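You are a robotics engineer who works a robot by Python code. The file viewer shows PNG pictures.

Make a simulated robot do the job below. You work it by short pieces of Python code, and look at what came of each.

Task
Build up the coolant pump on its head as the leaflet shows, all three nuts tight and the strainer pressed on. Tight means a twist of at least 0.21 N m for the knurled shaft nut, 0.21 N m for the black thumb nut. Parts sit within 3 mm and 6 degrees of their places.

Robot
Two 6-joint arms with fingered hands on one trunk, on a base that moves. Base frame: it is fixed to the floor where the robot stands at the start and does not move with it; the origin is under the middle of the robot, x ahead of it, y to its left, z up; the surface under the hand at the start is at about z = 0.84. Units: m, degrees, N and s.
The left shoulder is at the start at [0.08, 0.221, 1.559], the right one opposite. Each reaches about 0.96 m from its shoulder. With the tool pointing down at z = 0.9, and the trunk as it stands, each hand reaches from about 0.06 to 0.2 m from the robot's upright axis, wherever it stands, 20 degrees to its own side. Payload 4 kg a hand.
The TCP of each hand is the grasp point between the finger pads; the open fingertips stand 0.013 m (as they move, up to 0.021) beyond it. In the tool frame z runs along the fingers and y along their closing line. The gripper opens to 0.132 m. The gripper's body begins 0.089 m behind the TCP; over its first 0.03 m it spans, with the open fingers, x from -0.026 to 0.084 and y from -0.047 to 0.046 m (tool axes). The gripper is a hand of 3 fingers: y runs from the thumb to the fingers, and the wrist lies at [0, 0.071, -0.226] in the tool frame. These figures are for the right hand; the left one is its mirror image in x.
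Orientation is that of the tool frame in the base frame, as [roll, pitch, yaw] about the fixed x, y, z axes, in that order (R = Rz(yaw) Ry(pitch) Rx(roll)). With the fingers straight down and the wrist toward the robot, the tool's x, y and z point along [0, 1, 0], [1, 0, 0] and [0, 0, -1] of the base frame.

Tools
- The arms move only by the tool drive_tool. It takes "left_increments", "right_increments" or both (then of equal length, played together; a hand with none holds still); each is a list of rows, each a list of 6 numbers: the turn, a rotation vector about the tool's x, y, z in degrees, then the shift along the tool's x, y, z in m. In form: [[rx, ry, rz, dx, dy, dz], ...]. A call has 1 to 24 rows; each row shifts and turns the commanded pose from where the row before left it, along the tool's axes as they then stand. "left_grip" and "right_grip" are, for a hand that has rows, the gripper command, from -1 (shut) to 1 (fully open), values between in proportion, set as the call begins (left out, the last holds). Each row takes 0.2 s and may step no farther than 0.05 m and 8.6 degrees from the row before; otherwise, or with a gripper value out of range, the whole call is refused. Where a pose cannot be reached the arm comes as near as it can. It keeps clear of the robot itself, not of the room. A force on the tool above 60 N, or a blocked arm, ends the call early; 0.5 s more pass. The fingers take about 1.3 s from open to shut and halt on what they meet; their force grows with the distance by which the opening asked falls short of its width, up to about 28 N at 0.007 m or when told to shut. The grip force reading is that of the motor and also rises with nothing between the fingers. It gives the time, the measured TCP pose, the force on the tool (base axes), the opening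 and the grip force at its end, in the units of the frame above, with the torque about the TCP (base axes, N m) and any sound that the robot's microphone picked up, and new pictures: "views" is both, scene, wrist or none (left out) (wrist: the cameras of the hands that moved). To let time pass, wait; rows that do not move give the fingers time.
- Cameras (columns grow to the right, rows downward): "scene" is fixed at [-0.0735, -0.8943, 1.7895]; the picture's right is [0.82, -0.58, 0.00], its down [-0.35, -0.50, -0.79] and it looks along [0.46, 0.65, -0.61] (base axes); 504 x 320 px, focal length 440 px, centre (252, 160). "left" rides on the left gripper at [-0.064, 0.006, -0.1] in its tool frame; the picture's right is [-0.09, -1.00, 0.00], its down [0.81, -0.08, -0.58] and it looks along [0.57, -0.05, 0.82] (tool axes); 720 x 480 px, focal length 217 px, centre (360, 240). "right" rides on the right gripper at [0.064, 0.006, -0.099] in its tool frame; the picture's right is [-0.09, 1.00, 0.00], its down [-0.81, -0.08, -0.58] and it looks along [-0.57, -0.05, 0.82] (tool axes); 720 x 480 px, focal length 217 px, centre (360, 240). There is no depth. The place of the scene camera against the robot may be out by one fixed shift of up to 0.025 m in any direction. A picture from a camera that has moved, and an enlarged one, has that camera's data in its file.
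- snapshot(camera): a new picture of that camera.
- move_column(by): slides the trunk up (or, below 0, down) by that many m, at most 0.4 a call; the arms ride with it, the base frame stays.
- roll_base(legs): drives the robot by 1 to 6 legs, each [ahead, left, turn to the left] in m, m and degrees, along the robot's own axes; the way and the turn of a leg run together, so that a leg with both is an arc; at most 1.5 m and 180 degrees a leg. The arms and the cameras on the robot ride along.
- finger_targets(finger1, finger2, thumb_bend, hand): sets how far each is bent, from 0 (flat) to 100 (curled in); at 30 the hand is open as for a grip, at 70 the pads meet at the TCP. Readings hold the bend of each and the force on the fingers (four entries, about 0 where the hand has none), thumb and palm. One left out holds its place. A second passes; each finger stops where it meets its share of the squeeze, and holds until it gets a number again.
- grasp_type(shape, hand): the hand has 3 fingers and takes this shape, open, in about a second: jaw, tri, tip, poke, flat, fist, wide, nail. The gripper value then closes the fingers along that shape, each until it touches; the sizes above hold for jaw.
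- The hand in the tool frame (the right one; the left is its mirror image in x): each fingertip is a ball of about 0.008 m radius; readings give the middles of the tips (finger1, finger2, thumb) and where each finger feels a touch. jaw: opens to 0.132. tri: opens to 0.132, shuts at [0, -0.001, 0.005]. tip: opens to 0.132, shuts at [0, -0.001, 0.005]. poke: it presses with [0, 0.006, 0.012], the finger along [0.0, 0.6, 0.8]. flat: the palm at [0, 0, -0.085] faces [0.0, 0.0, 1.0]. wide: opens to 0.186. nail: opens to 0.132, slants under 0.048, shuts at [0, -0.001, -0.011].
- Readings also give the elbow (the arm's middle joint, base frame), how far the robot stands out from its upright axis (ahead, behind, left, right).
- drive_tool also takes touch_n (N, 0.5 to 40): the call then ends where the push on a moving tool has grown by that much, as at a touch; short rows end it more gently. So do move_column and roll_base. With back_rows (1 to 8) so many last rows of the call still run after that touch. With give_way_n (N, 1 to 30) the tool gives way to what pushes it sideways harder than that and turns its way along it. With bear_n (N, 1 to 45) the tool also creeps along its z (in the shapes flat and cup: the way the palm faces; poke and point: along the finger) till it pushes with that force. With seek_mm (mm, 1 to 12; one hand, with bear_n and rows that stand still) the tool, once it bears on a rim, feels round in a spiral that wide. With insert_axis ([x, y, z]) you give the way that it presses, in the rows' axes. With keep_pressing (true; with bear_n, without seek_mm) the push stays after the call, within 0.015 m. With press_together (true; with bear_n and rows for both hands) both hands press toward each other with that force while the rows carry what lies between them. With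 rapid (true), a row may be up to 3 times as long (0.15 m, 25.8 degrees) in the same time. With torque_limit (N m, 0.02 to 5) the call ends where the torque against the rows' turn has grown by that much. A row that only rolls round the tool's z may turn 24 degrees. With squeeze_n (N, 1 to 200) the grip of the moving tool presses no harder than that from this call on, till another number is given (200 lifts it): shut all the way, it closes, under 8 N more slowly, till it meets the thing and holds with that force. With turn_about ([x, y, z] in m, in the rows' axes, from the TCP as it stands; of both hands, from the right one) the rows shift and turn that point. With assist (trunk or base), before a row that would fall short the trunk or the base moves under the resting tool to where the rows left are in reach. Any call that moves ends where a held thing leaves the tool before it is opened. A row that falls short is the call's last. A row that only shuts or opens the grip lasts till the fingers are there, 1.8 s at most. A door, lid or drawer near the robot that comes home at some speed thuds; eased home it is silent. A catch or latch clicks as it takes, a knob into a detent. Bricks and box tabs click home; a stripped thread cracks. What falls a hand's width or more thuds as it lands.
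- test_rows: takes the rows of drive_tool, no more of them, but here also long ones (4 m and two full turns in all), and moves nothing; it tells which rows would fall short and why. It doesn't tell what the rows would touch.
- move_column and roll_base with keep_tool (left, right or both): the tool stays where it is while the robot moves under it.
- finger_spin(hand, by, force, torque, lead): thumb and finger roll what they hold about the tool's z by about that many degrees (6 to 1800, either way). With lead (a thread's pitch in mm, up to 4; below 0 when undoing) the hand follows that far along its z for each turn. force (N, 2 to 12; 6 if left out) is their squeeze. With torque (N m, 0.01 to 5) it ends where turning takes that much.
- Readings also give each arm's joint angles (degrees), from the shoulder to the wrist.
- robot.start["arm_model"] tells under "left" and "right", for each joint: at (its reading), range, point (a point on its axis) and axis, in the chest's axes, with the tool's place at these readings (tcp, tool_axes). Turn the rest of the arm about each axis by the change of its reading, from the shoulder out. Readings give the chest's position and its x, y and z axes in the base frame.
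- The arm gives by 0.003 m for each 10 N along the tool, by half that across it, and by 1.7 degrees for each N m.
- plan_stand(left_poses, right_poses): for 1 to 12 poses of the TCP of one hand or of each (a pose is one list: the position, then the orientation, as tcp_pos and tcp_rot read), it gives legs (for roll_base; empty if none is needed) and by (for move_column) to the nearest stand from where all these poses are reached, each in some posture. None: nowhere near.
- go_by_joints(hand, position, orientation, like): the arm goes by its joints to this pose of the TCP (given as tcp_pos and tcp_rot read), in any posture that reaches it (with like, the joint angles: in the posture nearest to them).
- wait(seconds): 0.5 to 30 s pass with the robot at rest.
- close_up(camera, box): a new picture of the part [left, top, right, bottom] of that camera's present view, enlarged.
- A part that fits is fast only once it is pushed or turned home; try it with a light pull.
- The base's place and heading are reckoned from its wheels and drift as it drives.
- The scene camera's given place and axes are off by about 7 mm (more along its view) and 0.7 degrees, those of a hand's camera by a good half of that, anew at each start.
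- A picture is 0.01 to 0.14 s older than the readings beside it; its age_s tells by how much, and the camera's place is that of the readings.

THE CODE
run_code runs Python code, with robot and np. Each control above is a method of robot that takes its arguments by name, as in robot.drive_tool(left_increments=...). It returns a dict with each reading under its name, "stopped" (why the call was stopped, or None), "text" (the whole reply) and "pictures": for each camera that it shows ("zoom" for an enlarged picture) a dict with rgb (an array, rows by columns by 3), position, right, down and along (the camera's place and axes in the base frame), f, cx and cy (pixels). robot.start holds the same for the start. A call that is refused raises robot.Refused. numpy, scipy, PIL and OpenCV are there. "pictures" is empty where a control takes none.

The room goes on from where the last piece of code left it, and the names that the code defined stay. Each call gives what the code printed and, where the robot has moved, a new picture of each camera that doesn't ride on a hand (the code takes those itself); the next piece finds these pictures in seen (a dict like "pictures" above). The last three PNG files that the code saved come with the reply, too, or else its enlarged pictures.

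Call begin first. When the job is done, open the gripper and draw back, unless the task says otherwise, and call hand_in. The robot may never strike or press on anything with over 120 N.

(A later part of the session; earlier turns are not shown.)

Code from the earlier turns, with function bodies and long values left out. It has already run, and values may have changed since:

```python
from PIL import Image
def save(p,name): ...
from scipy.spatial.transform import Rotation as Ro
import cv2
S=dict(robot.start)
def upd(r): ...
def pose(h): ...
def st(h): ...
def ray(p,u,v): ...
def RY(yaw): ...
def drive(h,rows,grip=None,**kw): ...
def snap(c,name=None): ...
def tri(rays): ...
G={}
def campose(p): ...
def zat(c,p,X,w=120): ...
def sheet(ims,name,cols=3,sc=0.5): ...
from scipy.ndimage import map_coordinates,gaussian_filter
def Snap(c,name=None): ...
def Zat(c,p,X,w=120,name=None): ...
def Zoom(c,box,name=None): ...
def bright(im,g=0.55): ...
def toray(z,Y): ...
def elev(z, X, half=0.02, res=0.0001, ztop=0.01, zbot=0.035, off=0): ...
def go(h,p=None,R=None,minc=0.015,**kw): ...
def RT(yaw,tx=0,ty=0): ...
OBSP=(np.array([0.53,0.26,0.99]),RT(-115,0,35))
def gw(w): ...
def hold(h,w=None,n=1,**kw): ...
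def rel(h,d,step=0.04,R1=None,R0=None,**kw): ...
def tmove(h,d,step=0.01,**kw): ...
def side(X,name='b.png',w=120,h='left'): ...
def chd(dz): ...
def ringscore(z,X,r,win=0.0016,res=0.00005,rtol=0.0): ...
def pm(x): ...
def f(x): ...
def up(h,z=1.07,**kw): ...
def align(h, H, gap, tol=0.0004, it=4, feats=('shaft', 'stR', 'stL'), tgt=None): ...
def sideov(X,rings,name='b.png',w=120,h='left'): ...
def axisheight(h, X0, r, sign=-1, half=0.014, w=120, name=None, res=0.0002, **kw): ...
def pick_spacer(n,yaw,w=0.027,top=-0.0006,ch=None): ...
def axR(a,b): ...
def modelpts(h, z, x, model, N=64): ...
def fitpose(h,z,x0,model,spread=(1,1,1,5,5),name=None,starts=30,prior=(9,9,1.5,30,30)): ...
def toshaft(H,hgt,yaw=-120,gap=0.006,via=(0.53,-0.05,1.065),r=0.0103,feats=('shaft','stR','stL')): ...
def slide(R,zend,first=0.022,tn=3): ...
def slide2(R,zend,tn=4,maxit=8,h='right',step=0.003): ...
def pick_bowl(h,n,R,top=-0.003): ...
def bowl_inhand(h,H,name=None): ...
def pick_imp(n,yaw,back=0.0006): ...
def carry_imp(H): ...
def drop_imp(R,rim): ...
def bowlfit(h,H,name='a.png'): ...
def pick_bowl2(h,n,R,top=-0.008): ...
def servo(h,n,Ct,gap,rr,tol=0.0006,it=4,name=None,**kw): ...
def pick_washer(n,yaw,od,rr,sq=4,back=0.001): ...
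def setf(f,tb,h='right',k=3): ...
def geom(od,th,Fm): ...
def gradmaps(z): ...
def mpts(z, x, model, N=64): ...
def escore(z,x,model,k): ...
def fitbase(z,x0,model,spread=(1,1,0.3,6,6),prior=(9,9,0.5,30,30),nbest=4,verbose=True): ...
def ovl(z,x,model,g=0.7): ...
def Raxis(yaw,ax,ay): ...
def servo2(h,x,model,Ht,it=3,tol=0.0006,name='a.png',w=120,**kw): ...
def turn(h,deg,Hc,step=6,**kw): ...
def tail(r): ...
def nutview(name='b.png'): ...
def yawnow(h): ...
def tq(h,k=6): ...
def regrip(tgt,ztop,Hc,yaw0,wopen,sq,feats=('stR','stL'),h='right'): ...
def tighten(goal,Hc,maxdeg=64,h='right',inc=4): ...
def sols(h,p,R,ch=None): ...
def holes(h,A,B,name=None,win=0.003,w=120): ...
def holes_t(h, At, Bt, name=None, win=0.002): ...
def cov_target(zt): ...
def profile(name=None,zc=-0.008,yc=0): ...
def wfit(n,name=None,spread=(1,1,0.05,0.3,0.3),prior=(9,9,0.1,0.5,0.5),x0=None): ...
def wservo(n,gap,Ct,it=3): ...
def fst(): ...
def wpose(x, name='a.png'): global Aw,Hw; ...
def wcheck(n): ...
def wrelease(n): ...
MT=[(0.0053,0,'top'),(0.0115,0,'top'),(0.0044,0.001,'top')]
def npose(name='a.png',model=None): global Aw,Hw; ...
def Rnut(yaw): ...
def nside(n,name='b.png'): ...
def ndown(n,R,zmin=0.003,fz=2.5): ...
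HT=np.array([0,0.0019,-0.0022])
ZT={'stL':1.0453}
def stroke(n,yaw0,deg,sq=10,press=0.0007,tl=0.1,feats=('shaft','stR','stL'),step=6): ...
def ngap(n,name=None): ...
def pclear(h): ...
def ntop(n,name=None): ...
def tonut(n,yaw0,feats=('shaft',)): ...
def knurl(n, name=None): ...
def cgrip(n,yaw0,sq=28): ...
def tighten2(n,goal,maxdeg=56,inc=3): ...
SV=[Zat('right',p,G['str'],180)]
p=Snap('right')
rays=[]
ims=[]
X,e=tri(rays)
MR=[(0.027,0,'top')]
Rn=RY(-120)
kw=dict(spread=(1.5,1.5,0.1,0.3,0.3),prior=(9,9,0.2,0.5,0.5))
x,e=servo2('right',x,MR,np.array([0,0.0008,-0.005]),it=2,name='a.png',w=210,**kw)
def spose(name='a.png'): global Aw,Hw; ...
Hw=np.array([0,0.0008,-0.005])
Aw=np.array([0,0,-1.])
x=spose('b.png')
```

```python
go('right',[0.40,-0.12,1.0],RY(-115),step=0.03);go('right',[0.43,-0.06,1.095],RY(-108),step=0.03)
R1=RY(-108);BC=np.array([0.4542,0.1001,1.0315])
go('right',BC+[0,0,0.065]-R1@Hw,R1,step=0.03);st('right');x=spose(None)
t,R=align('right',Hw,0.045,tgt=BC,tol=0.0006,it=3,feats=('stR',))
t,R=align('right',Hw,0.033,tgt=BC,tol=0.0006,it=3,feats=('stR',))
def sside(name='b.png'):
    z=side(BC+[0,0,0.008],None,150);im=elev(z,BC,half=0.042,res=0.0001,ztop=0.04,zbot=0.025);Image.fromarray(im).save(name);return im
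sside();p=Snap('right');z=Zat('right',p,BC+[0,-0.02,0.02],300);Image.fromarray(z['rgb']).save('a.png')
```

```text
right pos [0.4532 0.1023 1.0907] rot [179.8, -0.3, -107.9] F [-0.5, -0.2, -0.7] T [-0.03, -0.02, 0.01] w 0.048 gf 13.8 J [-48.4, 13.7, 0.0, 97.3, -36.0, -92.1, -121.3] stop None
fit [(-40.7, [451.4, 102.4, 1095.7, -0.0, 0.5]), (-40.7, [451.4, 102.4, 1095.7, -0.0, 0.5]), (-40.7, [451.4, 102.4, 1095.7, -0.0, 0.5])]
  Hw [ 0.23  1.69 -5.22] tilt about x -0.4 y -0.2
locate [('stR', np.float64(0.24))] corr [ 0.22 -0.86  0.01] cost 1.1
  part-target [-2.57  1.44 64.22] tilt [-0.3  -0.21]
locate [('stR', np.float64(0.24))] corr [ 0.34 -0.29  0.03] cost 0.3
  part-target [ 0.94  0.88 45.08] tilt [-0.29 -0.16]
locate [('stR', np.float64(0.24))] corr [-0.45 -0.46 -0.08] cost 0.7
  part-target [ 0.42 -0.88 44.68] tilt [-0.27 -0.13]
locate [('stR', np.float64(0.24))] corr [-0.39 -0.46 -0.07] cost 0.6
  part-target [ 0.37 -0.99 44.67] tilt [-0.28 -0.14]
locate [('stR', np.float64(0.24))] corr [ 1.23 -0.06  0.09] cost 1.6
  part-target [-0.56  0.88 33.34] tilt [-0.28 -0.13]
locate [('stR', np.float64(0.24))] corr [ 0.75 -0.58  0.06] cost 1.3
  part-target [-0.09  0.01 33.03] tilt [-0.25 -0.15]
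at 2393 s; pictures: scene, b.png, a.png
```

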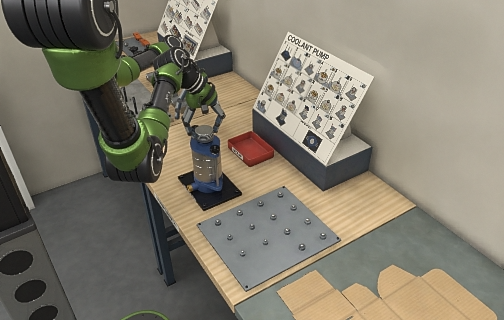

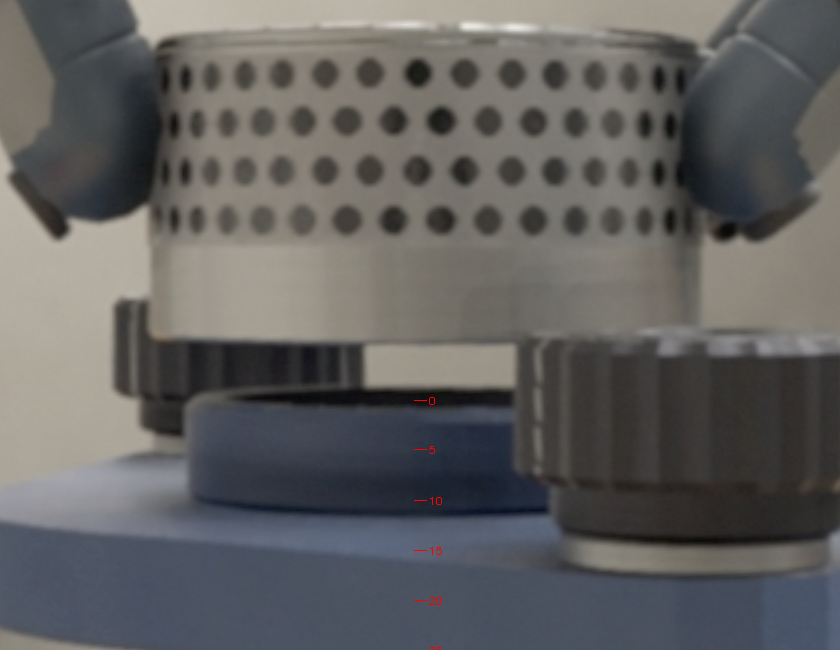

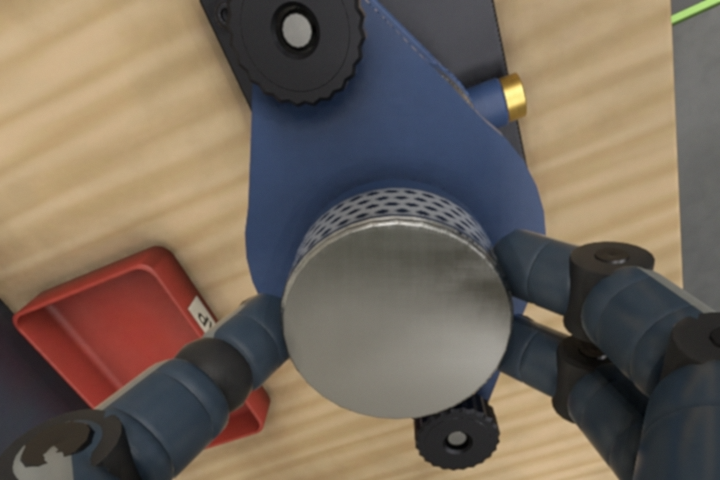

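```python
rel('right',[0,0,-0.004],step=0.002,R0=R)
for i in range(12):
    hold('right',n=3);F=np.array(S['right_mean force']);t,Rr=pose('right');top=(t+Rr@Hw)[2]-BC[2];print('  top %.1f'%(top*1000),F,S['right_wrist_torque'])
    if F[2]>4 or top<0.016: break
    lat=np.clip(F[:2]*0.0003,-0.0007,0.0007)
    rel('right',[*lat,-0.002 if F[2]<1 else -0.0012],step=0.001,R0=R)
sside();x=spose('a.png');fst()
```

```text
top 31.2 [-0.35 -0.39 -0.26] [0.0, 0.02, 0.0]
  top 28.2 [ 0.02 -0.11 -0.26] [0.0, 0.0, -0.01]
  top 24.8 [ 0.11  0.28 -0.03] [0.05, 0.01, -0.01]
  top 23.4 [-0.08  1.03 -0.19] [0.03, -0.02, -0.02]
  top 22.4 [-0.72  0.75 -0.28] [0.01, 0.0, -0.02]
  top 18.8 [ 0.28  0.31 -0.7 ] [-0.02, -0.01, 0.0]
  top 16.5 [-0.24  0.04 -0.17] [0.01, 0.0, -0.02]
  top 16.5 [ 1.44 -0.75  5.49] [0.01, 0.07, 0.02]
fit [(-41.4, [455.0, 100.6, 1048.0, 1.3, -3.8]), (-40.9, [455.0, 101.8, 1048.2, 0.2, 0.6]), (-40.9, [455.0, 101.8, 1048.1, 0.3, 0.5])]
  Hw [ 0.76  0.66 -5.53] tilt about x 2.2 y 3.3
F [1.44, -0.75, 5.49] ff [6.6, 6.5, 0.0, 0.0, 13.7, 0.0] [[0.0098, 0.0265, 0.0057], [-0.0092, 0.0261, 0.0075], [0.0, -0.0261, 0.0026]] [58.0, 58.0, 57.0]
at 2405 s; pictures: scene, b.png, a.png
```

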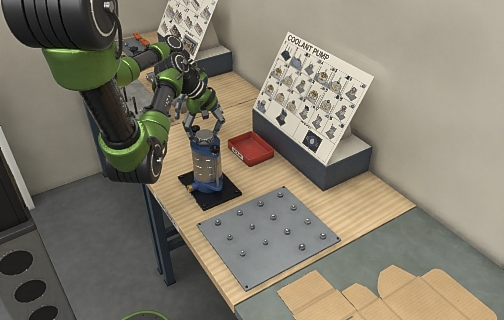

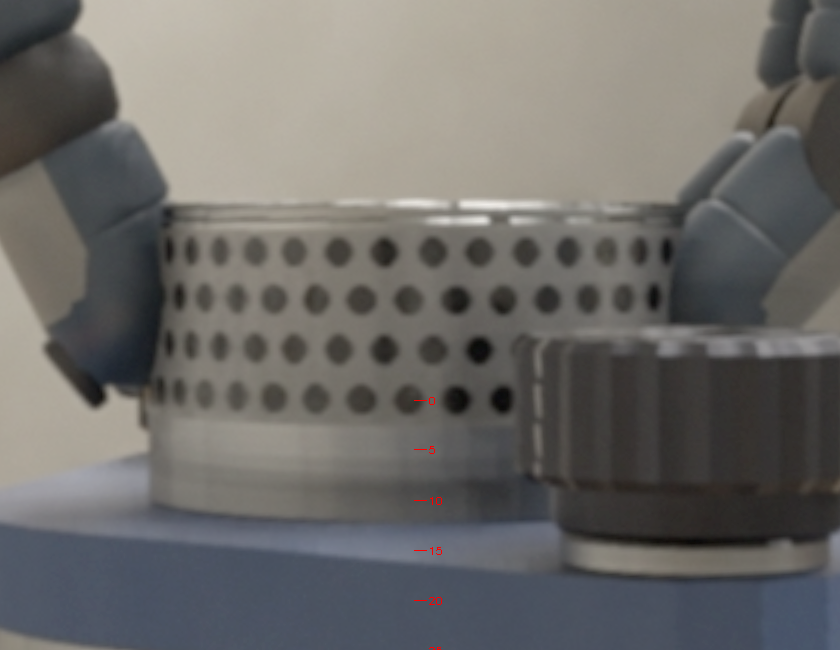

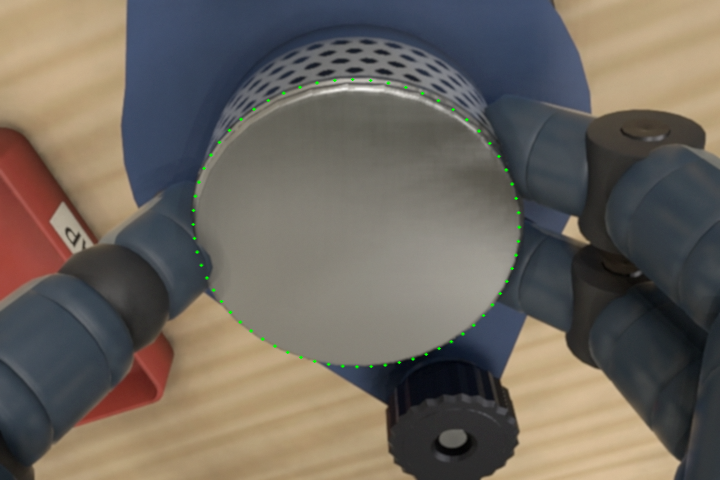

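```python
drive('right',[[0]*6],grip=gw(0.07));hold('right',n=2);up('right',1.08)
drive('right',[[0]*6],grip=gw(0.004));hold('right',n=3);print(S['right_fingertips'])
t,R=align('right',np.array([0,0.002,0]),0.038,tgt=BC,tol=0.001,it=3,feats=('stR',))
sside('a.png')
r=rel('right',[0,0,-0.012],step=0.002,touch_n=3,R0=R);st('right')
for f in(10,20,30):
    r=drive('right',[[0]*6]*8,bear_n=f);print(f,'z %.4f'%pose('right')[0][2],S['right_mean force'],S['right_finger forces'],S['right_fingertips']);tail(r)
sside('b.png');
```

```text
!! heard: snap
[[0.0118, 0.0095, 0.0062], [-0.012, 0.0101, 0.0045], [-0.0003, -0.0106, 0.0033]]
locate [('stR', np.float64(0.24))] corr [0.51 0.29 0.07] cost 0.6
  part-target [-0.89 -0.18 45.44] tilt [-0.25 -0.09]
locate [('stR', np.float64(0.24))] corr [0.51 0.29 0.07] cost 0.6
  part-target [-0.24  0.82 38.4 ] tilt [-0.25 -0.14]
!! stopped in row 6 (right hand): the force on the tool changed by as much as was asked; the commanded pose now lies on the row's line, as far along as the tool got
STOPPED stopped in row 6 (right hand): the force on the tool changed by as much as was asked; the commanded pose now lies on the row's line, as far along as the tool got
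right pos [0.4564 0.0991 1.065 ] rot [179.9, -0.3, -107.9] F [-0.2, -0.5, -0.2] T [0.04, 0.0, -0.02] w 0.003 gf 0.0 J [-48.0, 12.9, 0.0, 93.8, -35.9, -88.3, -119.0] stop stopped in row 6 (right hand): the force on the tool changed by as much as was asked; the commanded pose now lies on the row's line, as far along as the tool got
10 z 1.0645 [-0.52, -2.66, 9.18] [1.6, 2.2, 0.1, 0.0, 6.5, 0.0] [[0.0128, 0.01, 0.0054], [-0.012, 0.0101, 0.0045], [-0.0003, -0.0106, 0.0033]]
right joints allow a turn about the tool's z of: [50.0, -50.0]
20 z 1.0600 [-3.54, -2.72, 16.97] [12.8, 0.0, 0.0, 0.0, 0.1, 0.1] [[0.0123, 0.0077, 0.0016], [-0.0114, 0.0041, 0.0022], [-0.0011, -0.0031, 0.0012]]
right joints allow a turn about the tool's z of: [50.0, -50.0]
30 z 1.0599 [-7.42, -3.52, 28.52] [14.8, 9.9, 0.1, 0.1, 11.3, 0.0] [[0.0123, 0.0077, 0.0016], [-0.0114, 0.0041, 0.0022], [-0.0011, -0.0031, 0.0012]]
right joints allow a turn about the tool's z of: [50.0, -50.0]
at 2421 s; pictures: scene, a.png, b.png
```

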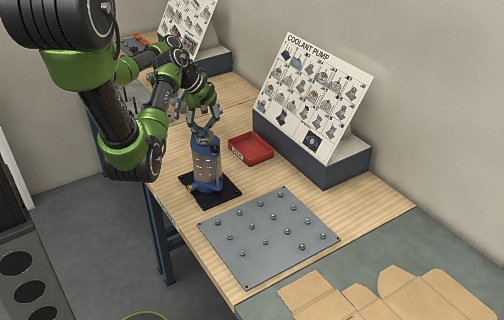

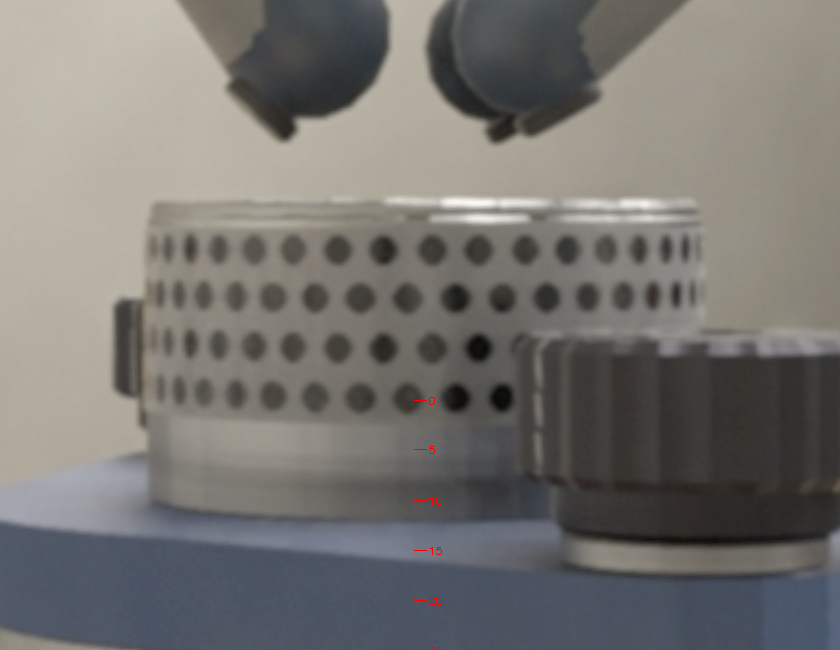

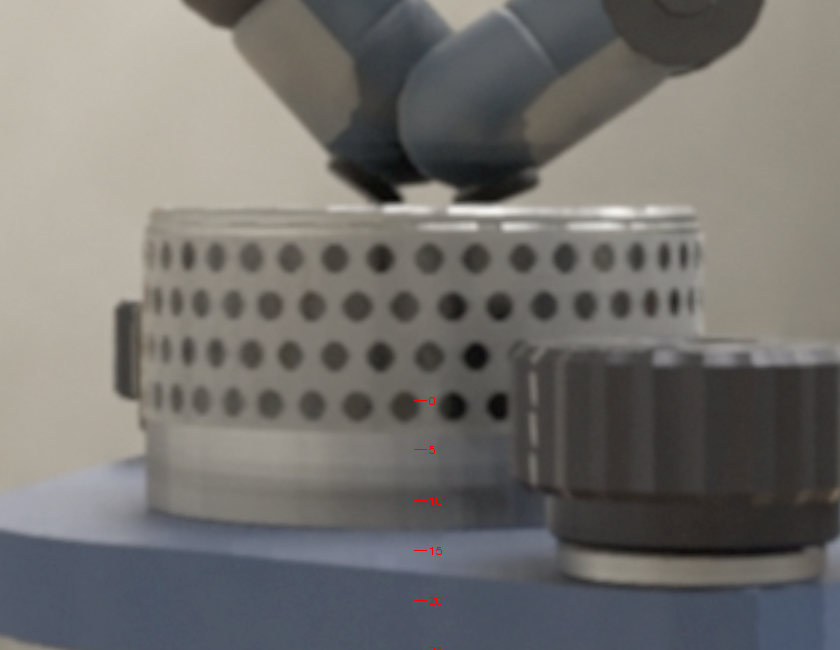

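```python
tmove('right',[0,0,-0.012],step=0.003);up('right',1.08)
drive('right',[[0]*6],grip=gw(0.066),squeeze_n=10)
Hs=np.array([0,0.0012,-0.004]);t,R=align('right',Hs,0.036,tgt=BC,tol=0.0008,it=3,feats=('stR',))
r=rel('right',[0,0,-0.019],step=0.003,touch_n=3,R0=R);st('right')
drive('right',[[0]*6],grip=-1,squeeze_n=10);hold('right',n=4);fst();sside('a.png')
for i in range(5):
    drive('right',[[0,0,0,0,0,-0.0005]]);hold('right',n=4);F=S['right_mean force'];print('z %.4f'%pose('right')[0][2],F)
    if F[2]<-2.2: break
sside('b.png');
drive('right',[[0,0,0,0,0,0.0005]]*(i+1));hold('right',n=3);fst()
drive('right',[[0]*6],grip=gw(0.07));hold('right',n=2)
```

```text
!! stopped in row 1 (right hand): the held thing left the tool; the commanded pose is now the measured one
STOPPED stopped in row 1 (right hand): the held thing left the tool; the commanded pose is now the measured one
locate [('stR', np.float64(0.24))] corr [ 0.11 -0.46 -0.  ] cost 0.4
  part-target [ 0.52 -0.26 39.75] tilt [-0.36 -0.22]
locate [('stR', np.float64(0.24))] corr [-0.69 -0.   -0.07] cost 0.7
  part-target [ 0.47  0.63 34.88] tilt [-0.32 -0.17]
locate [('stR', np.float64(0.24))] corr [ 0.06 -0.29 -0.  ] cost 0.2
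  part-target [-0.34 -0.43 36.72] tilt [-0.28 -0.17]
right pos [0.4555 0.1001 1.0452] rot [179.8, -0.3, -107.9] F [0.1, 0.0, 0.1] T [-0.01, -0.04, 0.02] w 0.0653 gf 0.0 J [-48.0, 12.4, 0.0, 91.2, -36.0, -85.8, -117.2] stop None
F [-0.09, -0.01, 0.21] ff [4.6, 5.0, 0.0, 0.0, 9.6, 0.0] [[0.0094, 0.0276, 0.0051], [-0.0088, 0.0272, 0.0062], [-0.0002, -0.0252, 0.0034]] [55.0, 55.0, 56.0]
z 1.0451 [1.11, -0.16, 0.14]
z 1.0453 [0.64, 1.01, -1.0]
z 1.0452 [0.33, 2.55, -3.97]
F [1.53, 0.66, 0.04] ff [4.0, 4.8, 0.0, 0.0, 10.4, 0.1] [[0.0091, 0.026, 0.0046], [-0.009, 0.0268, 0.0061], [-0.0005, -0.0257, 0.0043]] [56.0, 55.0, 56.0]
at 2437 s; pictures: scene, a.png, b.png
```

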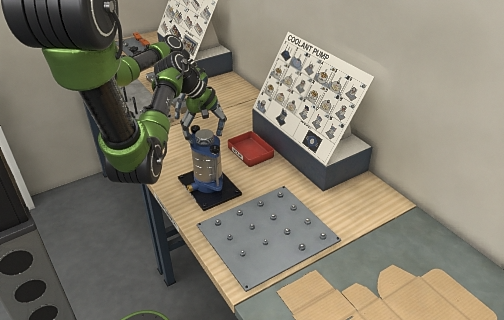

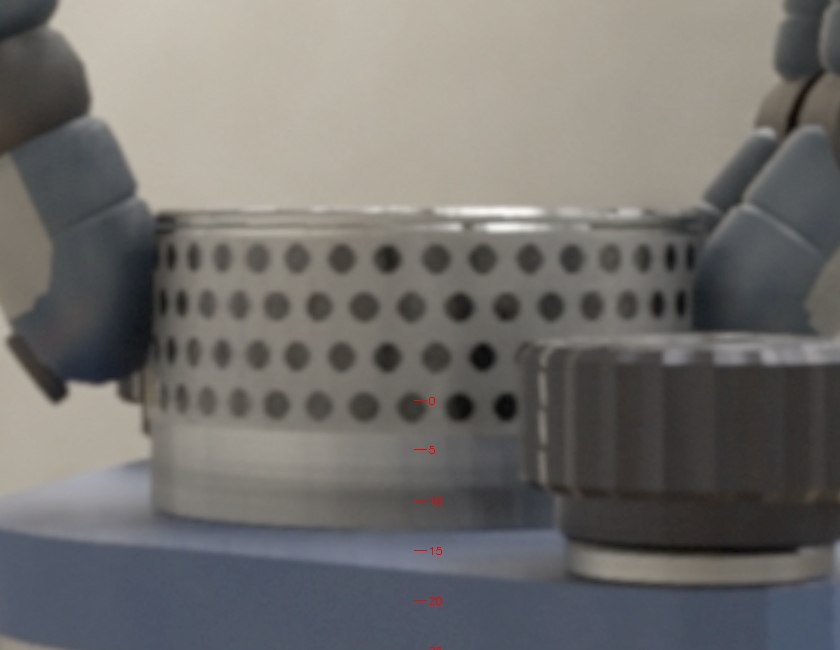

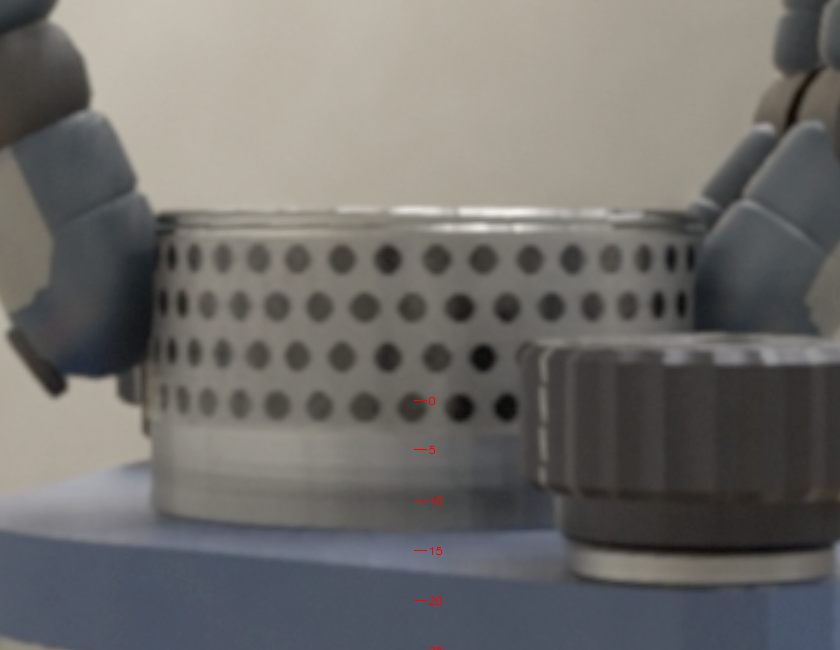

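```python
up('right',1.10);hold('right',0.132)
go('right',[0.51,-0.08,1.09],RY(-100),step=0.03)
go('right',[0.49,-0.05,0.95],RT(-97,0,-30));st('right')
go('left',[0.525,0.255,0.94],OBSP[1]);st('left')
ims=[]
for h in('left','right'):
    z=side(np.array([0.454,0.1,0.975]),None,240,h);ims.append(bright(z['rgb'],0.8)[::-1,::-1]);print(z['position'])
Image.fromarray(ims[0]).save('a.png');Image.fromarray(ims[1]).save('b.png')
out=[]
for zc in(1.011,0.983,0.955,0.927,0.899):
    z=side(np.array([0.47,0.14,zc]),None,120,'left');out.append(cv2.resize(bright(z['rgb'],0.8)[::-1,::-1][160:320],None,fx=1.3,fy=1.3))
Image.fromarray(np.vstack(out)).save('c.png')
```

```text
right pos [ 0.4917 -0.0478  0.9502] rot [179.9, 30.0, -97.4] F [0.2, 0.4, 0.1] T [0.03, 0.01, 0.01] w 0.1319 gf 0.1 J [-12.1, -6.6, 0.0, 92.4, 13.7, -38.7, -156.4] stop None
left pos [0.5268 0.2537 0.9393] rot [-180.0, -35.0, -114.7] F [1.0, -0.6, 0.7] T [0.02, -0.01, 0.0] w 0.1316 gf 0.0 J [22.5, 16.8, 0.0, 60.5, 52.8, -75.5, 132.5] stop None
[0.5712 0.3636 0.9911]
[ 0.4701 -0.1586  1.0122]
at 2445 s; pictures: scene, a.png, b.png, c.png
```

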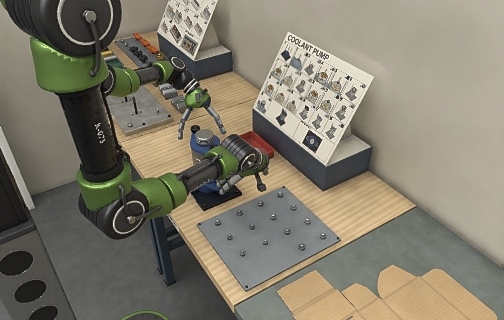

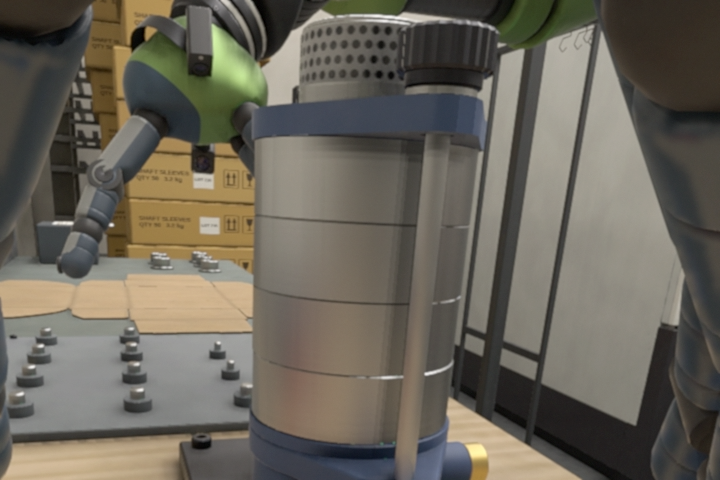

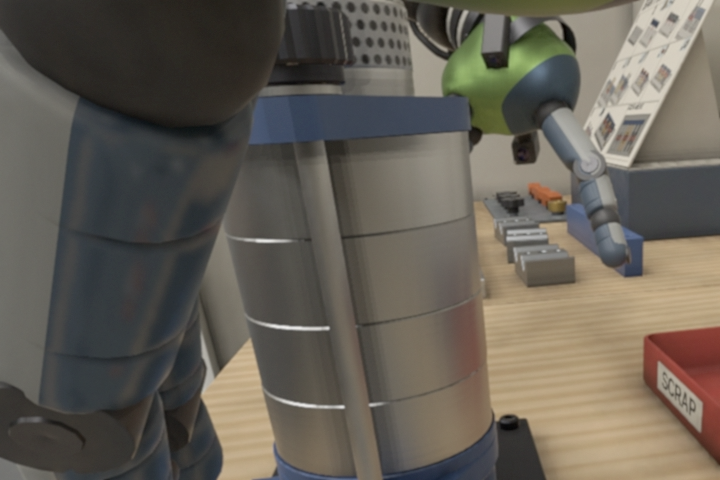

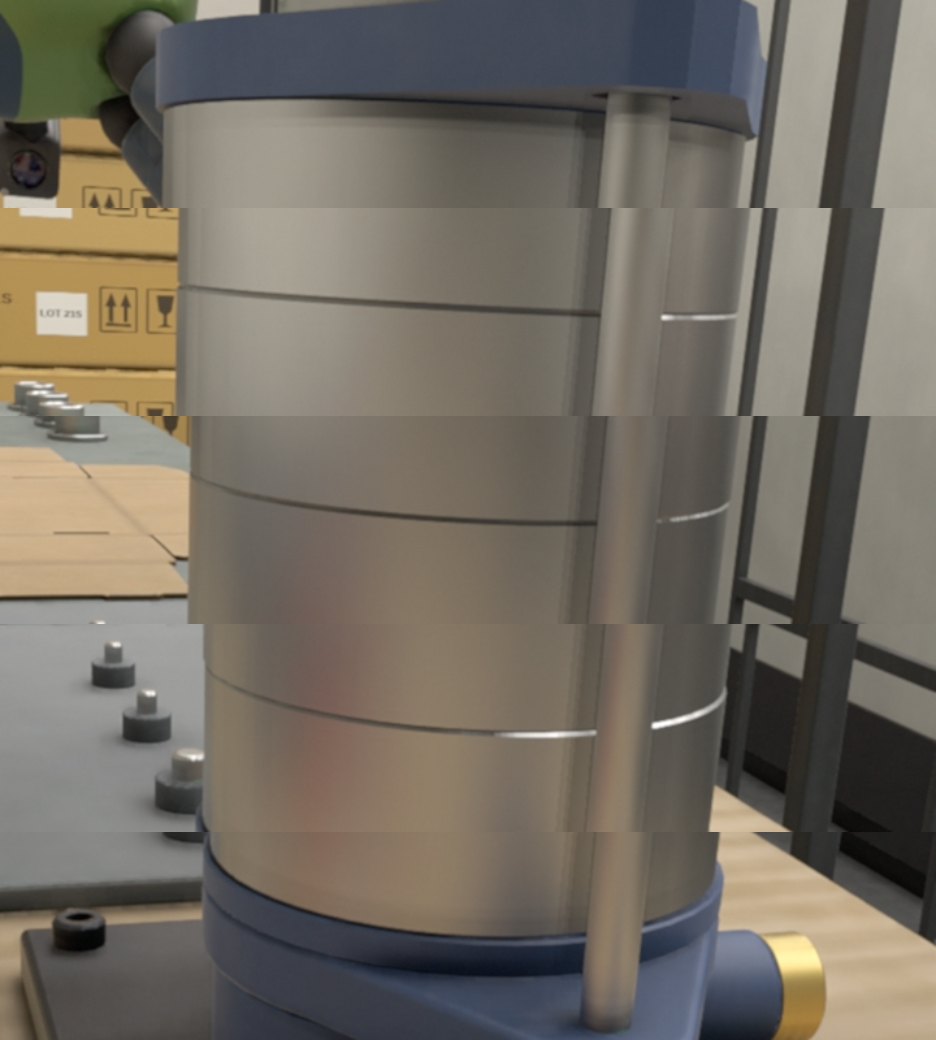

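```python
go('left',[0.54,0.29,1.0],OBSP[1])
go('right',[0.51,-0.08,1.09],RY(-100),step=0.03);hold('right',0.040)
def overnut(n,yaw0):
    R=RY(-95);go('right',np.r_[G[n][:2],1.085]-R@HT,R,step=0.03);R=RY(yaw0);go('right',np.r_[G[n][:2],1.068]-R@HT,R,step=0.01)
    for i in range(3):
        k,a,c=knurl(n);e=c/1000-np.array([HT[0],HT[1],0.022]);print(c)
        if np.linalg.norm(e)<0.0012: break
        tmove('right',e)
    r=tmove('right',[0,0,0.0235],step=0.003,touch_n=3)
def quick(n,yaw0,deg=20):
    cgrip(n,yaw0);k0=knurl(n)[0]
    r=turn('right',deg,HT,step=5,torque_limit=0.58);T0=S['right_wrist_torque'];T,F=tq('right',2);k,a,c=knurl(n)
    print('  after %.1f deg'%(yaw0-yawnow('right')),'T now',T0,'mean',T.round(3),'F',F.round(1),'knurl',k0,'->',k,a,c,r['stopped'],S['right_finger forces'])
    if 'crack' in r['text']: print(r['text'])
    drive('right',[[0]*6],grip=gw(0.040));hold('right',n=2);print('  released',knurl(n,'a.png'))
overnut('stR',-80);quick('stR',-80);nside('stR');
```

```text
[ 0.7  3.4 25.4]
[ 0.3  1.9 20.9]
grip [-0.3  1.6 -1.8] knurl 8.6 [-0.007  0.07   0.01 ] [ 0.4  0.2 -0.2] [8.3, 9.1, 0.0, 0.1, 16.5, 0.0]
  after 19.4 deg T now [0.0, 0.05, 0.36] mean [0.005 0.03  0.34 ] F [-0.2 -2.8 -0.1] knurl 8.7 -> 9.4 2.8 [-1.1  1.8 -2.8] None [15.1, 13.3, 0.0, 0.1, 25.0, 0.1]
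  released (9.5, 1.6, array([ 0.1,  1.9, -2.3]))
at 2465 s; pictures: scene, a.png, b.png
```

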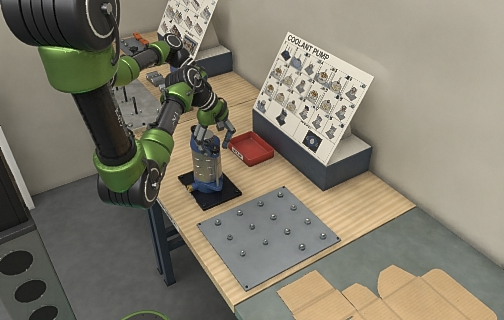

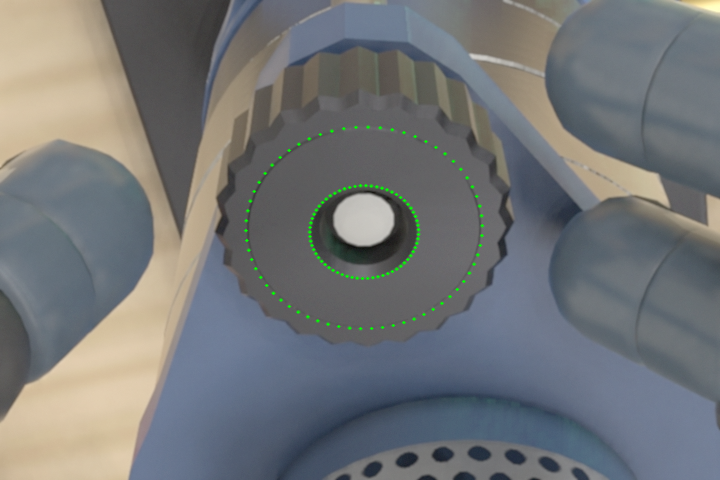

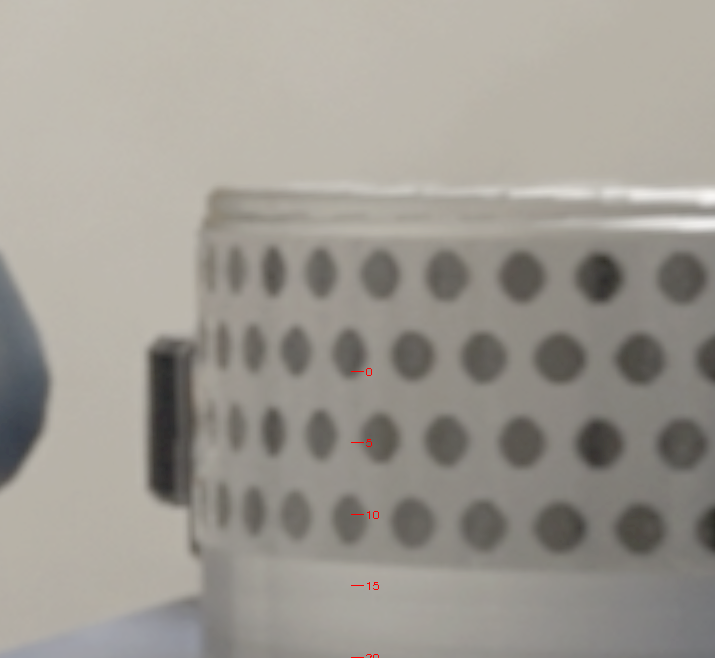

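```python
def kphase(z,n):
    X=np.r_[G[n][:2],ZT[n]]
    x=fitbase(z,np.r_[X*1000,0,0],MT[:2],spread=(1.2,1.2,0.05,0.2,0.2),prior=(9,9,0.1,0.3,0.3),nbest=2,verbose=False);c=x[:3]/1000
    t,R=z['tool'];a0=np.arctan2(-R[1,0],-R[0,0]);A=a0+np.radians(np.linspace(-30,30,241)[:-1]);o,C=campose(z);I=z['rgb'].astype(float);best=(0,0)
    for J in(I.mean(2),I[...,2]-I[...,0]):
        acc=0
        for rr in(0.0138,0.0141,0.0144):
            P=c+np.c_[rr*np.cos(A),rr*np.sin(A),0*A];q=(P-o)@C
            v=map_coordinates(J,[z['cy']+z['f']*q[:,1]/q[:,2]-0.5,z['cx']+z['f']*q[:,0]/q[:,2]-0.5],order=1);v=v-v.mean();acc=acc+(v*np.exp(1j*24*A)).mean()
        best=best+(round(float(np.degrees(np.angle(acc))/24%15),1),round(float(abs(acc)),1))
    return best[2:],(R.T@(c-t)*1000).round(1)
def quick2(n,yaw0,segs=(12,6,6,6,6,6)):
    cgrip(n,yaw0);hold('right',n=5);X=np.r_[G[n][:2],ZT[n]];p=Snap('right');rec=[(0,S['right_wrist_torque'],S['right_contact_force'],Zat('right',p,X,120),S['right_finger forces'])]
    for d in segs:
        r=turn('right',d,HT,step=6);rec.append((round(yaw0-yawnow('right'),1),S['right_wrist_torque'],S['right_contact_force'],Zat('right',p,X,120) if False else Zoom('right',[300,195,420,275]),S['right_finger forces']))
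        if 'crack' in r['text']: print(r['text']);break
        if S['right_wrist_torque'][2]>0.52 or np.linalg.norm(S['right_contact_force'])>12: break
    drive('right',[[0]*6],grip=gw(0.040));hold('right',n=2)
    for a,T,F,z,ff in rec: print(a,'T',T,'F',F,kphase(z,n),ff)
    p=Snap('right');z=Zat('right',p,X,120);print('released',kphase(z,n));Image.fromarray(bright(z['rgb'],0.6)).save('a.png')
quick2('stR',-74)
```

```text
grip [ 0.1  1.8 -1.3] knurl 10.5 [-0.023  0.073  0.09 ] [ 0.1  0.2 -0.2] [12.6, 13.3, 0.0, 0.0, 24.8, 0.1]
0 T [-0.03, 0.06, 0.14] F [0.0, -0.7, -0.8] ((10.6, 5.0, 9.4, 4.0), array([-0.4,  1.6, -2.4])) [12.7, 13.2, 0.0, 0.0, 25.0, 0.1]
11.4 T [0.02, 0.04, 0.19] F [-0.2, -4.1, -0.2] ((10.5, 3.1, 9.5, 5.6), array([-2.3,  1.7, -1.8])) [14.8, 15.2, 0.0, 0.1, 24.2, 0.1]
17.4 T [-0.02, 0.03, 0.25] F [-0.6, -6.0, 0.7] ((9.1, 3.8, 8.7, 5.4), array([-2.7,  1.8, -2.3])) [17.9, 15.5, 0.0, 0.0, 24.4, 0.0]
23.0 T [0.01, 0.03, 0.38] F [-2.1, -6.9, -0.3] ((7.4, 2.6, 8.5, 4.1), array([-3.2,  2.2, -2.9])) [21.2, 15.9, 0.0, 0.0, 25.0, 0.0]
29.0 T [0.02, 0.03, 0.42] F [-3.0, -9.1, -0.3] ((3.4, 2.9, 3.6, 4.5), array([-3.3,  2.2, -2.8])) [22.7, 16.3, 0.1, 0.0, 25.1, 0.0]
35.5 T [0.02, 0.08, 0.1] F [-3.1, -8.9, 0.3] ((14.6, 2.0, 0.2, 2.5), array([-4.9,  1.8, -2.7])) [15.5, 17.8, 0.0, 0.0, 23.1, 0.1]
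41.4 T [0.03, 0.04, 0.22] F [-5.5, -9.9, -0.4] ((7.8, 2.0, 6.0, 0.4), array([-6.1,  2. , -2.7])) [12.6, 17.6, 0.0, 0.0, 22.8, 0.0]
released ((6.0, 0.5, 1.2, 1.9), array([-4.6,  1.6, -4.3]))
at 2480 s; pictures: scene, a.png
```

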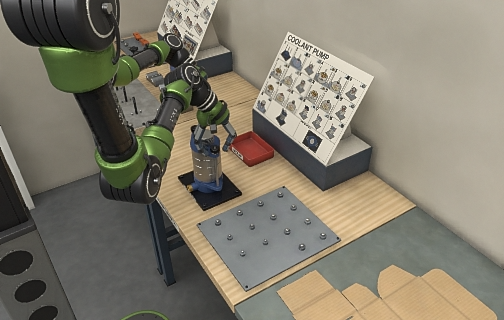

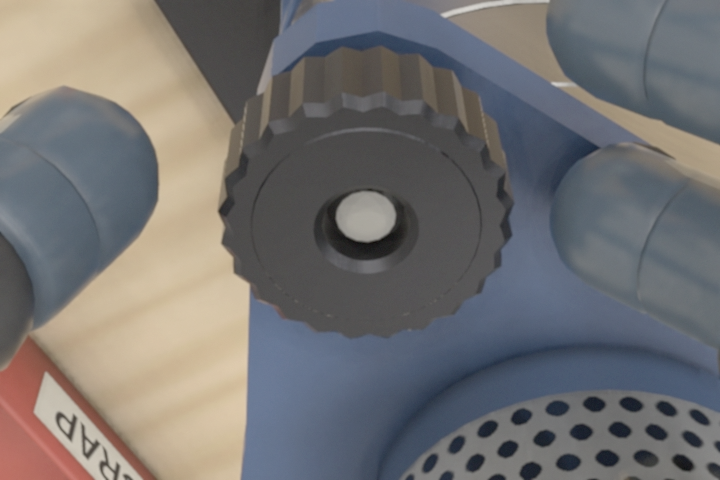

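```python
k,a,c=knurl('stR');tmove('right',[c[0]/1000-HT[0],c[1]/1000-HT[1],0]);up('right',1.085)
overnut('stL',-74);quick2('stL',-72,segs=(12,6,6,5,5))
```

```text
[-0.2  0.6 24.9]
[ 0.3  1.8 22.1]
grip [ 0.2  1.7 -1.8] knurl 12.1 [0.013 0.053 0.053] [-0.   2.  -0.1] [13.2, 13.1, 0.0, 0.0, 24.5, 0.1]
0 T [-0.01, 0.05, 0.04] F [-0.4, 2.2, -0.3] ((12.0, 10.0, 4.3, 5.9), array([ 1. ,  2.1, -3.3])) [13.3, 13.1, 0.1, 0.0, 24.6, 0.0]
11.7 T [-0.03, 0.04, 0.1] F [-1.3, -1.1, 0.1] ((11.6, 17.7, 4.3, 7.4), array([-1.3,  2.2, -2.4])) [15.5, 15.3, 0.0, 0.0, 22.8, 0.0]
17.5 T [0.01, 0.02, 0.3] F [-1.4, -6.8, -0.4] ((11.3, 20.3, 4.0, 8.5), array([-2.2,  2.1, -2.4])) [18.6, 14.6, 0.0, 0.0, 23.4, 0.1]
23.1 T [-0.03, 0.05, 0.37] F [-2.2, -5.8, -0.2] ((11.0, 11.0, 3.7, 6.2), array([-2.5,  2.2, -2.6])) [19.6, 14.6, 0.1, 0.1, 24.2, 0.0]
27.9 T [-0.03, 0.04, 0.37] F [-2.9, -7.2, 0.1] ((12.0, 5.5, 3.6, 4.4), array([-2. ,  2.4, -3.1])) [19.6, 14.9, 0.0, 0.0, 24.5, 0.0]
33.3 T [0.01, 0.04, 0.18] F [-5.4, -8.9, 0.0] ((11.7, 6.1, 3.9, 2.1), array([-4.8,  2.3, -2.2])) [14.7, 17.1, 0.0, 0.1, 21.6, 0.0]
released ((11.8, 9.5, 4.2, 5.1), array([-3.1,  2.2, -3.9]))
at 2502 s; pictures: scene, a.png
```

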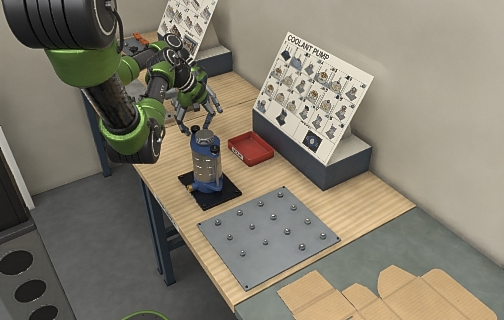

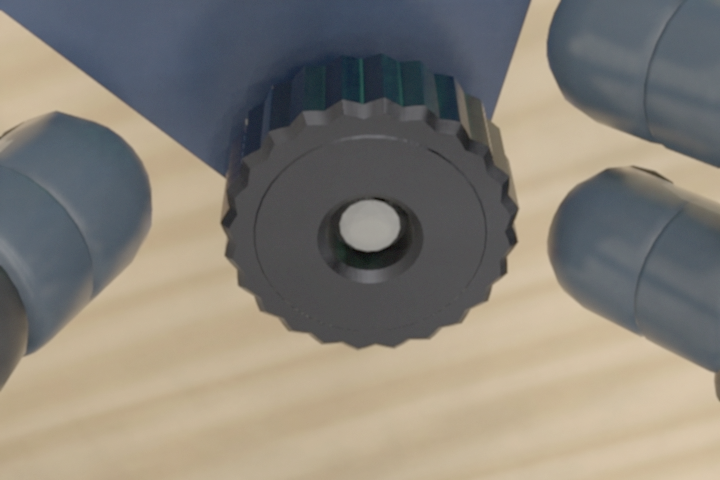

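```python
k,a,c=knurl('stL');tmove('right',[c[0]/1000-HT[0],c[1]/1000-HT[1],0]);up('right',1.09)
go('right',[0.455,0.09,1.12],RY(-95),step=0.03);hold('right',0.132)
p=Snap('right');z=Zat('right',p,np.array([0.454,0.1,1.04]),330);Image.fromarray(z['rgb']).save('a.png')
go('right',[0.50,-0.04,1.13],RY(-130),step=0.03);go('right',[0.52,-0.06,1.11],RT(-165,0,-20),step=0.03);st('right')
p=Snap('right');Image.fromarray(p['rgb'][::-1,::-1]).save('b.png')
side(np.array([0.454,0.1,1.02]),'c.png',210)
```

```text
right pos [ 0.5193 -0.0612  1.1094] rot [-179.7, 20.3, -164.8] F [0.0, 0.4, 0.0] T [0.01, -0.02, 0.0] w 0.1309 gf 0.1 J [-31.3, 5.3, 0.0, 108.7, -45.5, -102.8, -81.6] stop None
at 2511 s; pictures: scene, a.png, b.png, c.png
```

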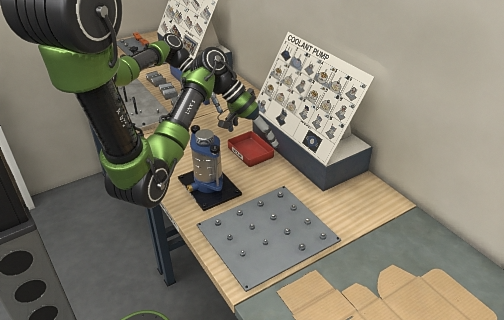

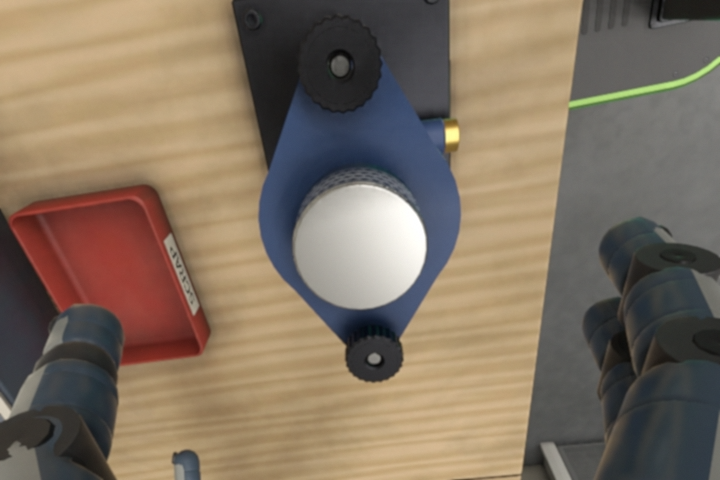

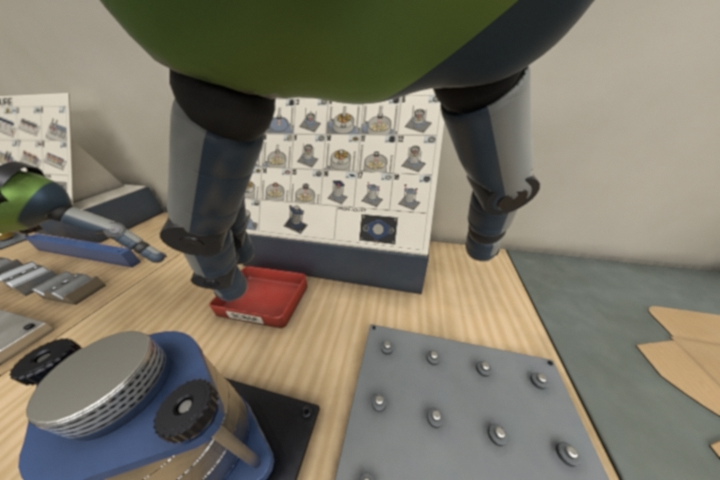

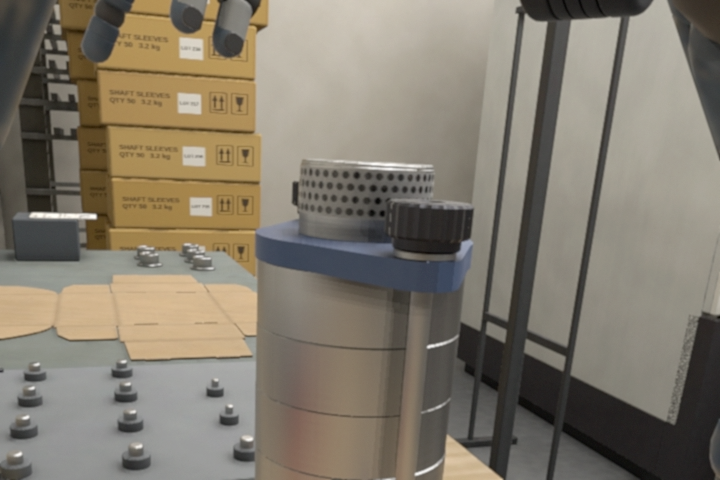

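```python
z=Zoom('right',[275,225,470,355]);Image.fromarray(z['rgb'][::-1,::-1]).save('a.png')
go('right',[0.47,-0.14,1.12],RY(-130),step=0.03);go('right',[0.42,-0.25,1.12],RY(-130),step=0.03);st('right')
go('left',[0.50,0.36,1.07],RT(-120,0,15),step=0.03);go('left',[0.45,0.42,1.12],RY(-120),step=0.03);st('left')
upd(robot.wait(seconds=3))
sc=snap('scene');z=zat('scene',sc,np.array([0.454,0.1,0.97]),130);save(z,'b.png')
Image.fromarray(np.hstack([np.asarray(robot.start['pictures']['scene']['rgb']),np.asarray(sc['rgb'])]).astype(np.uint8)).resize((1512,480)).save('c.png')
```

```text
right pos [ 0.4188 -0.2503  1.1188] rot [179.6, 0.1, -130.1] F [0.4, -0.1, -0.6] T [0.01, -0.02, 0.0] w 0.1309 gf 0.0 J [-3.0, -10.7, 0.0, 130.2, -25.7, -88.4, -143.4] stop None
left pos [0.4494 0.4211 1.1218] rot [-180.0, -0.2, -120.2] F [0.8, -0.1, 0.0] T [-0.03, -0.03, 0.03] w 0.1316 gf 0.1 J [37.5, 4.7, 0.0, 114.1, 37.0, -98.9, 125.0] stop None
at 2521 s; pictures: scene, a.png, b.png, c.png
```

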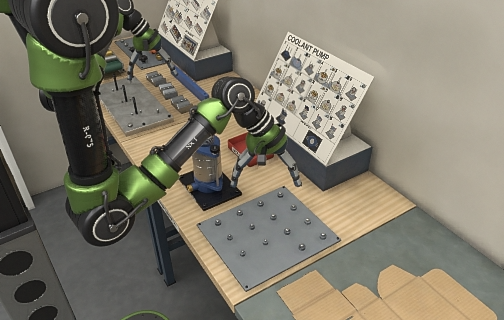

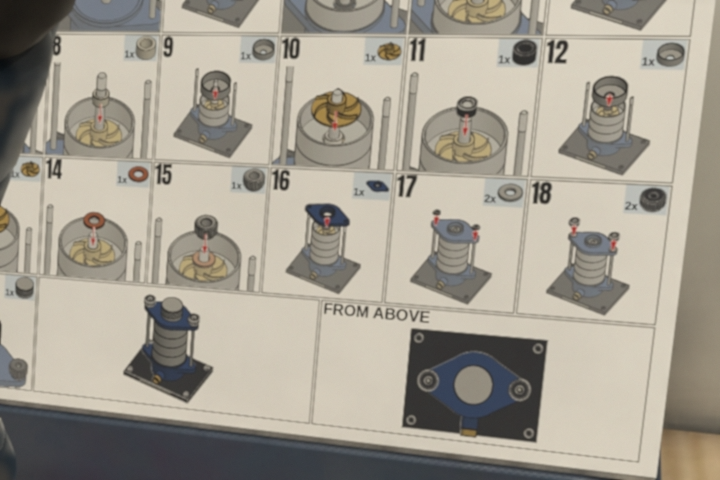

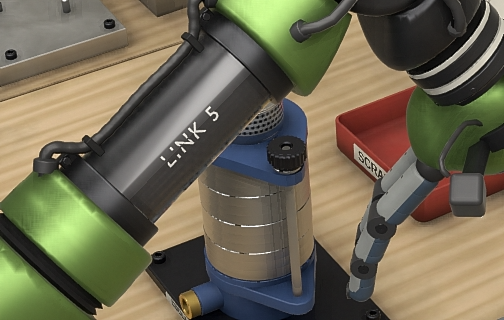

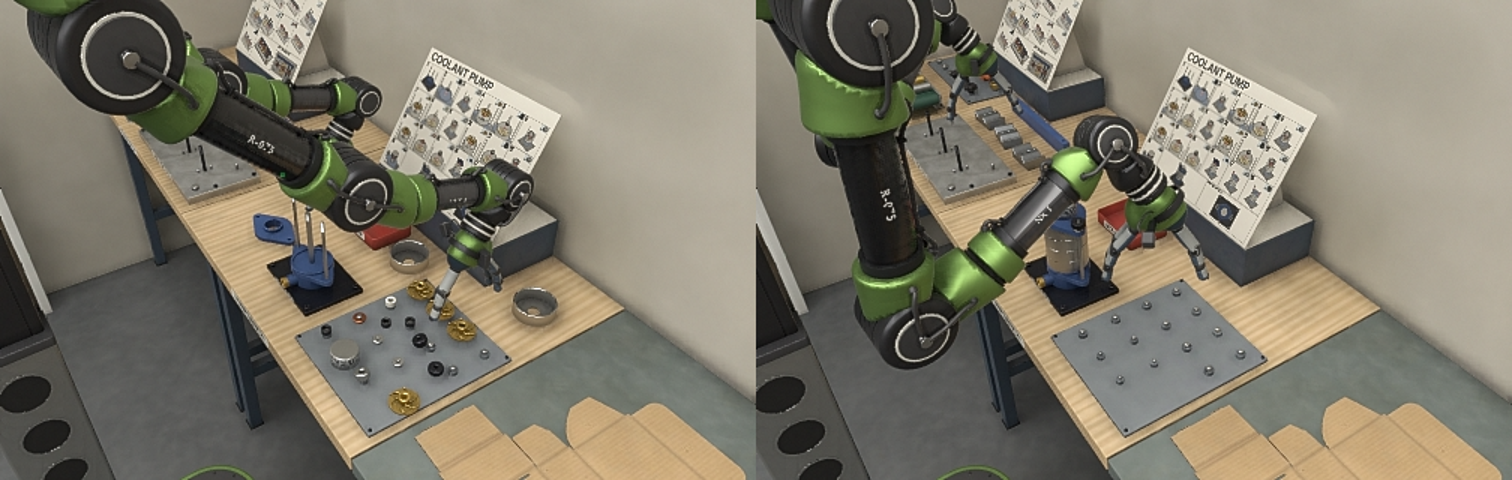

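Request:
hand_in()

```text
Handed in.
```

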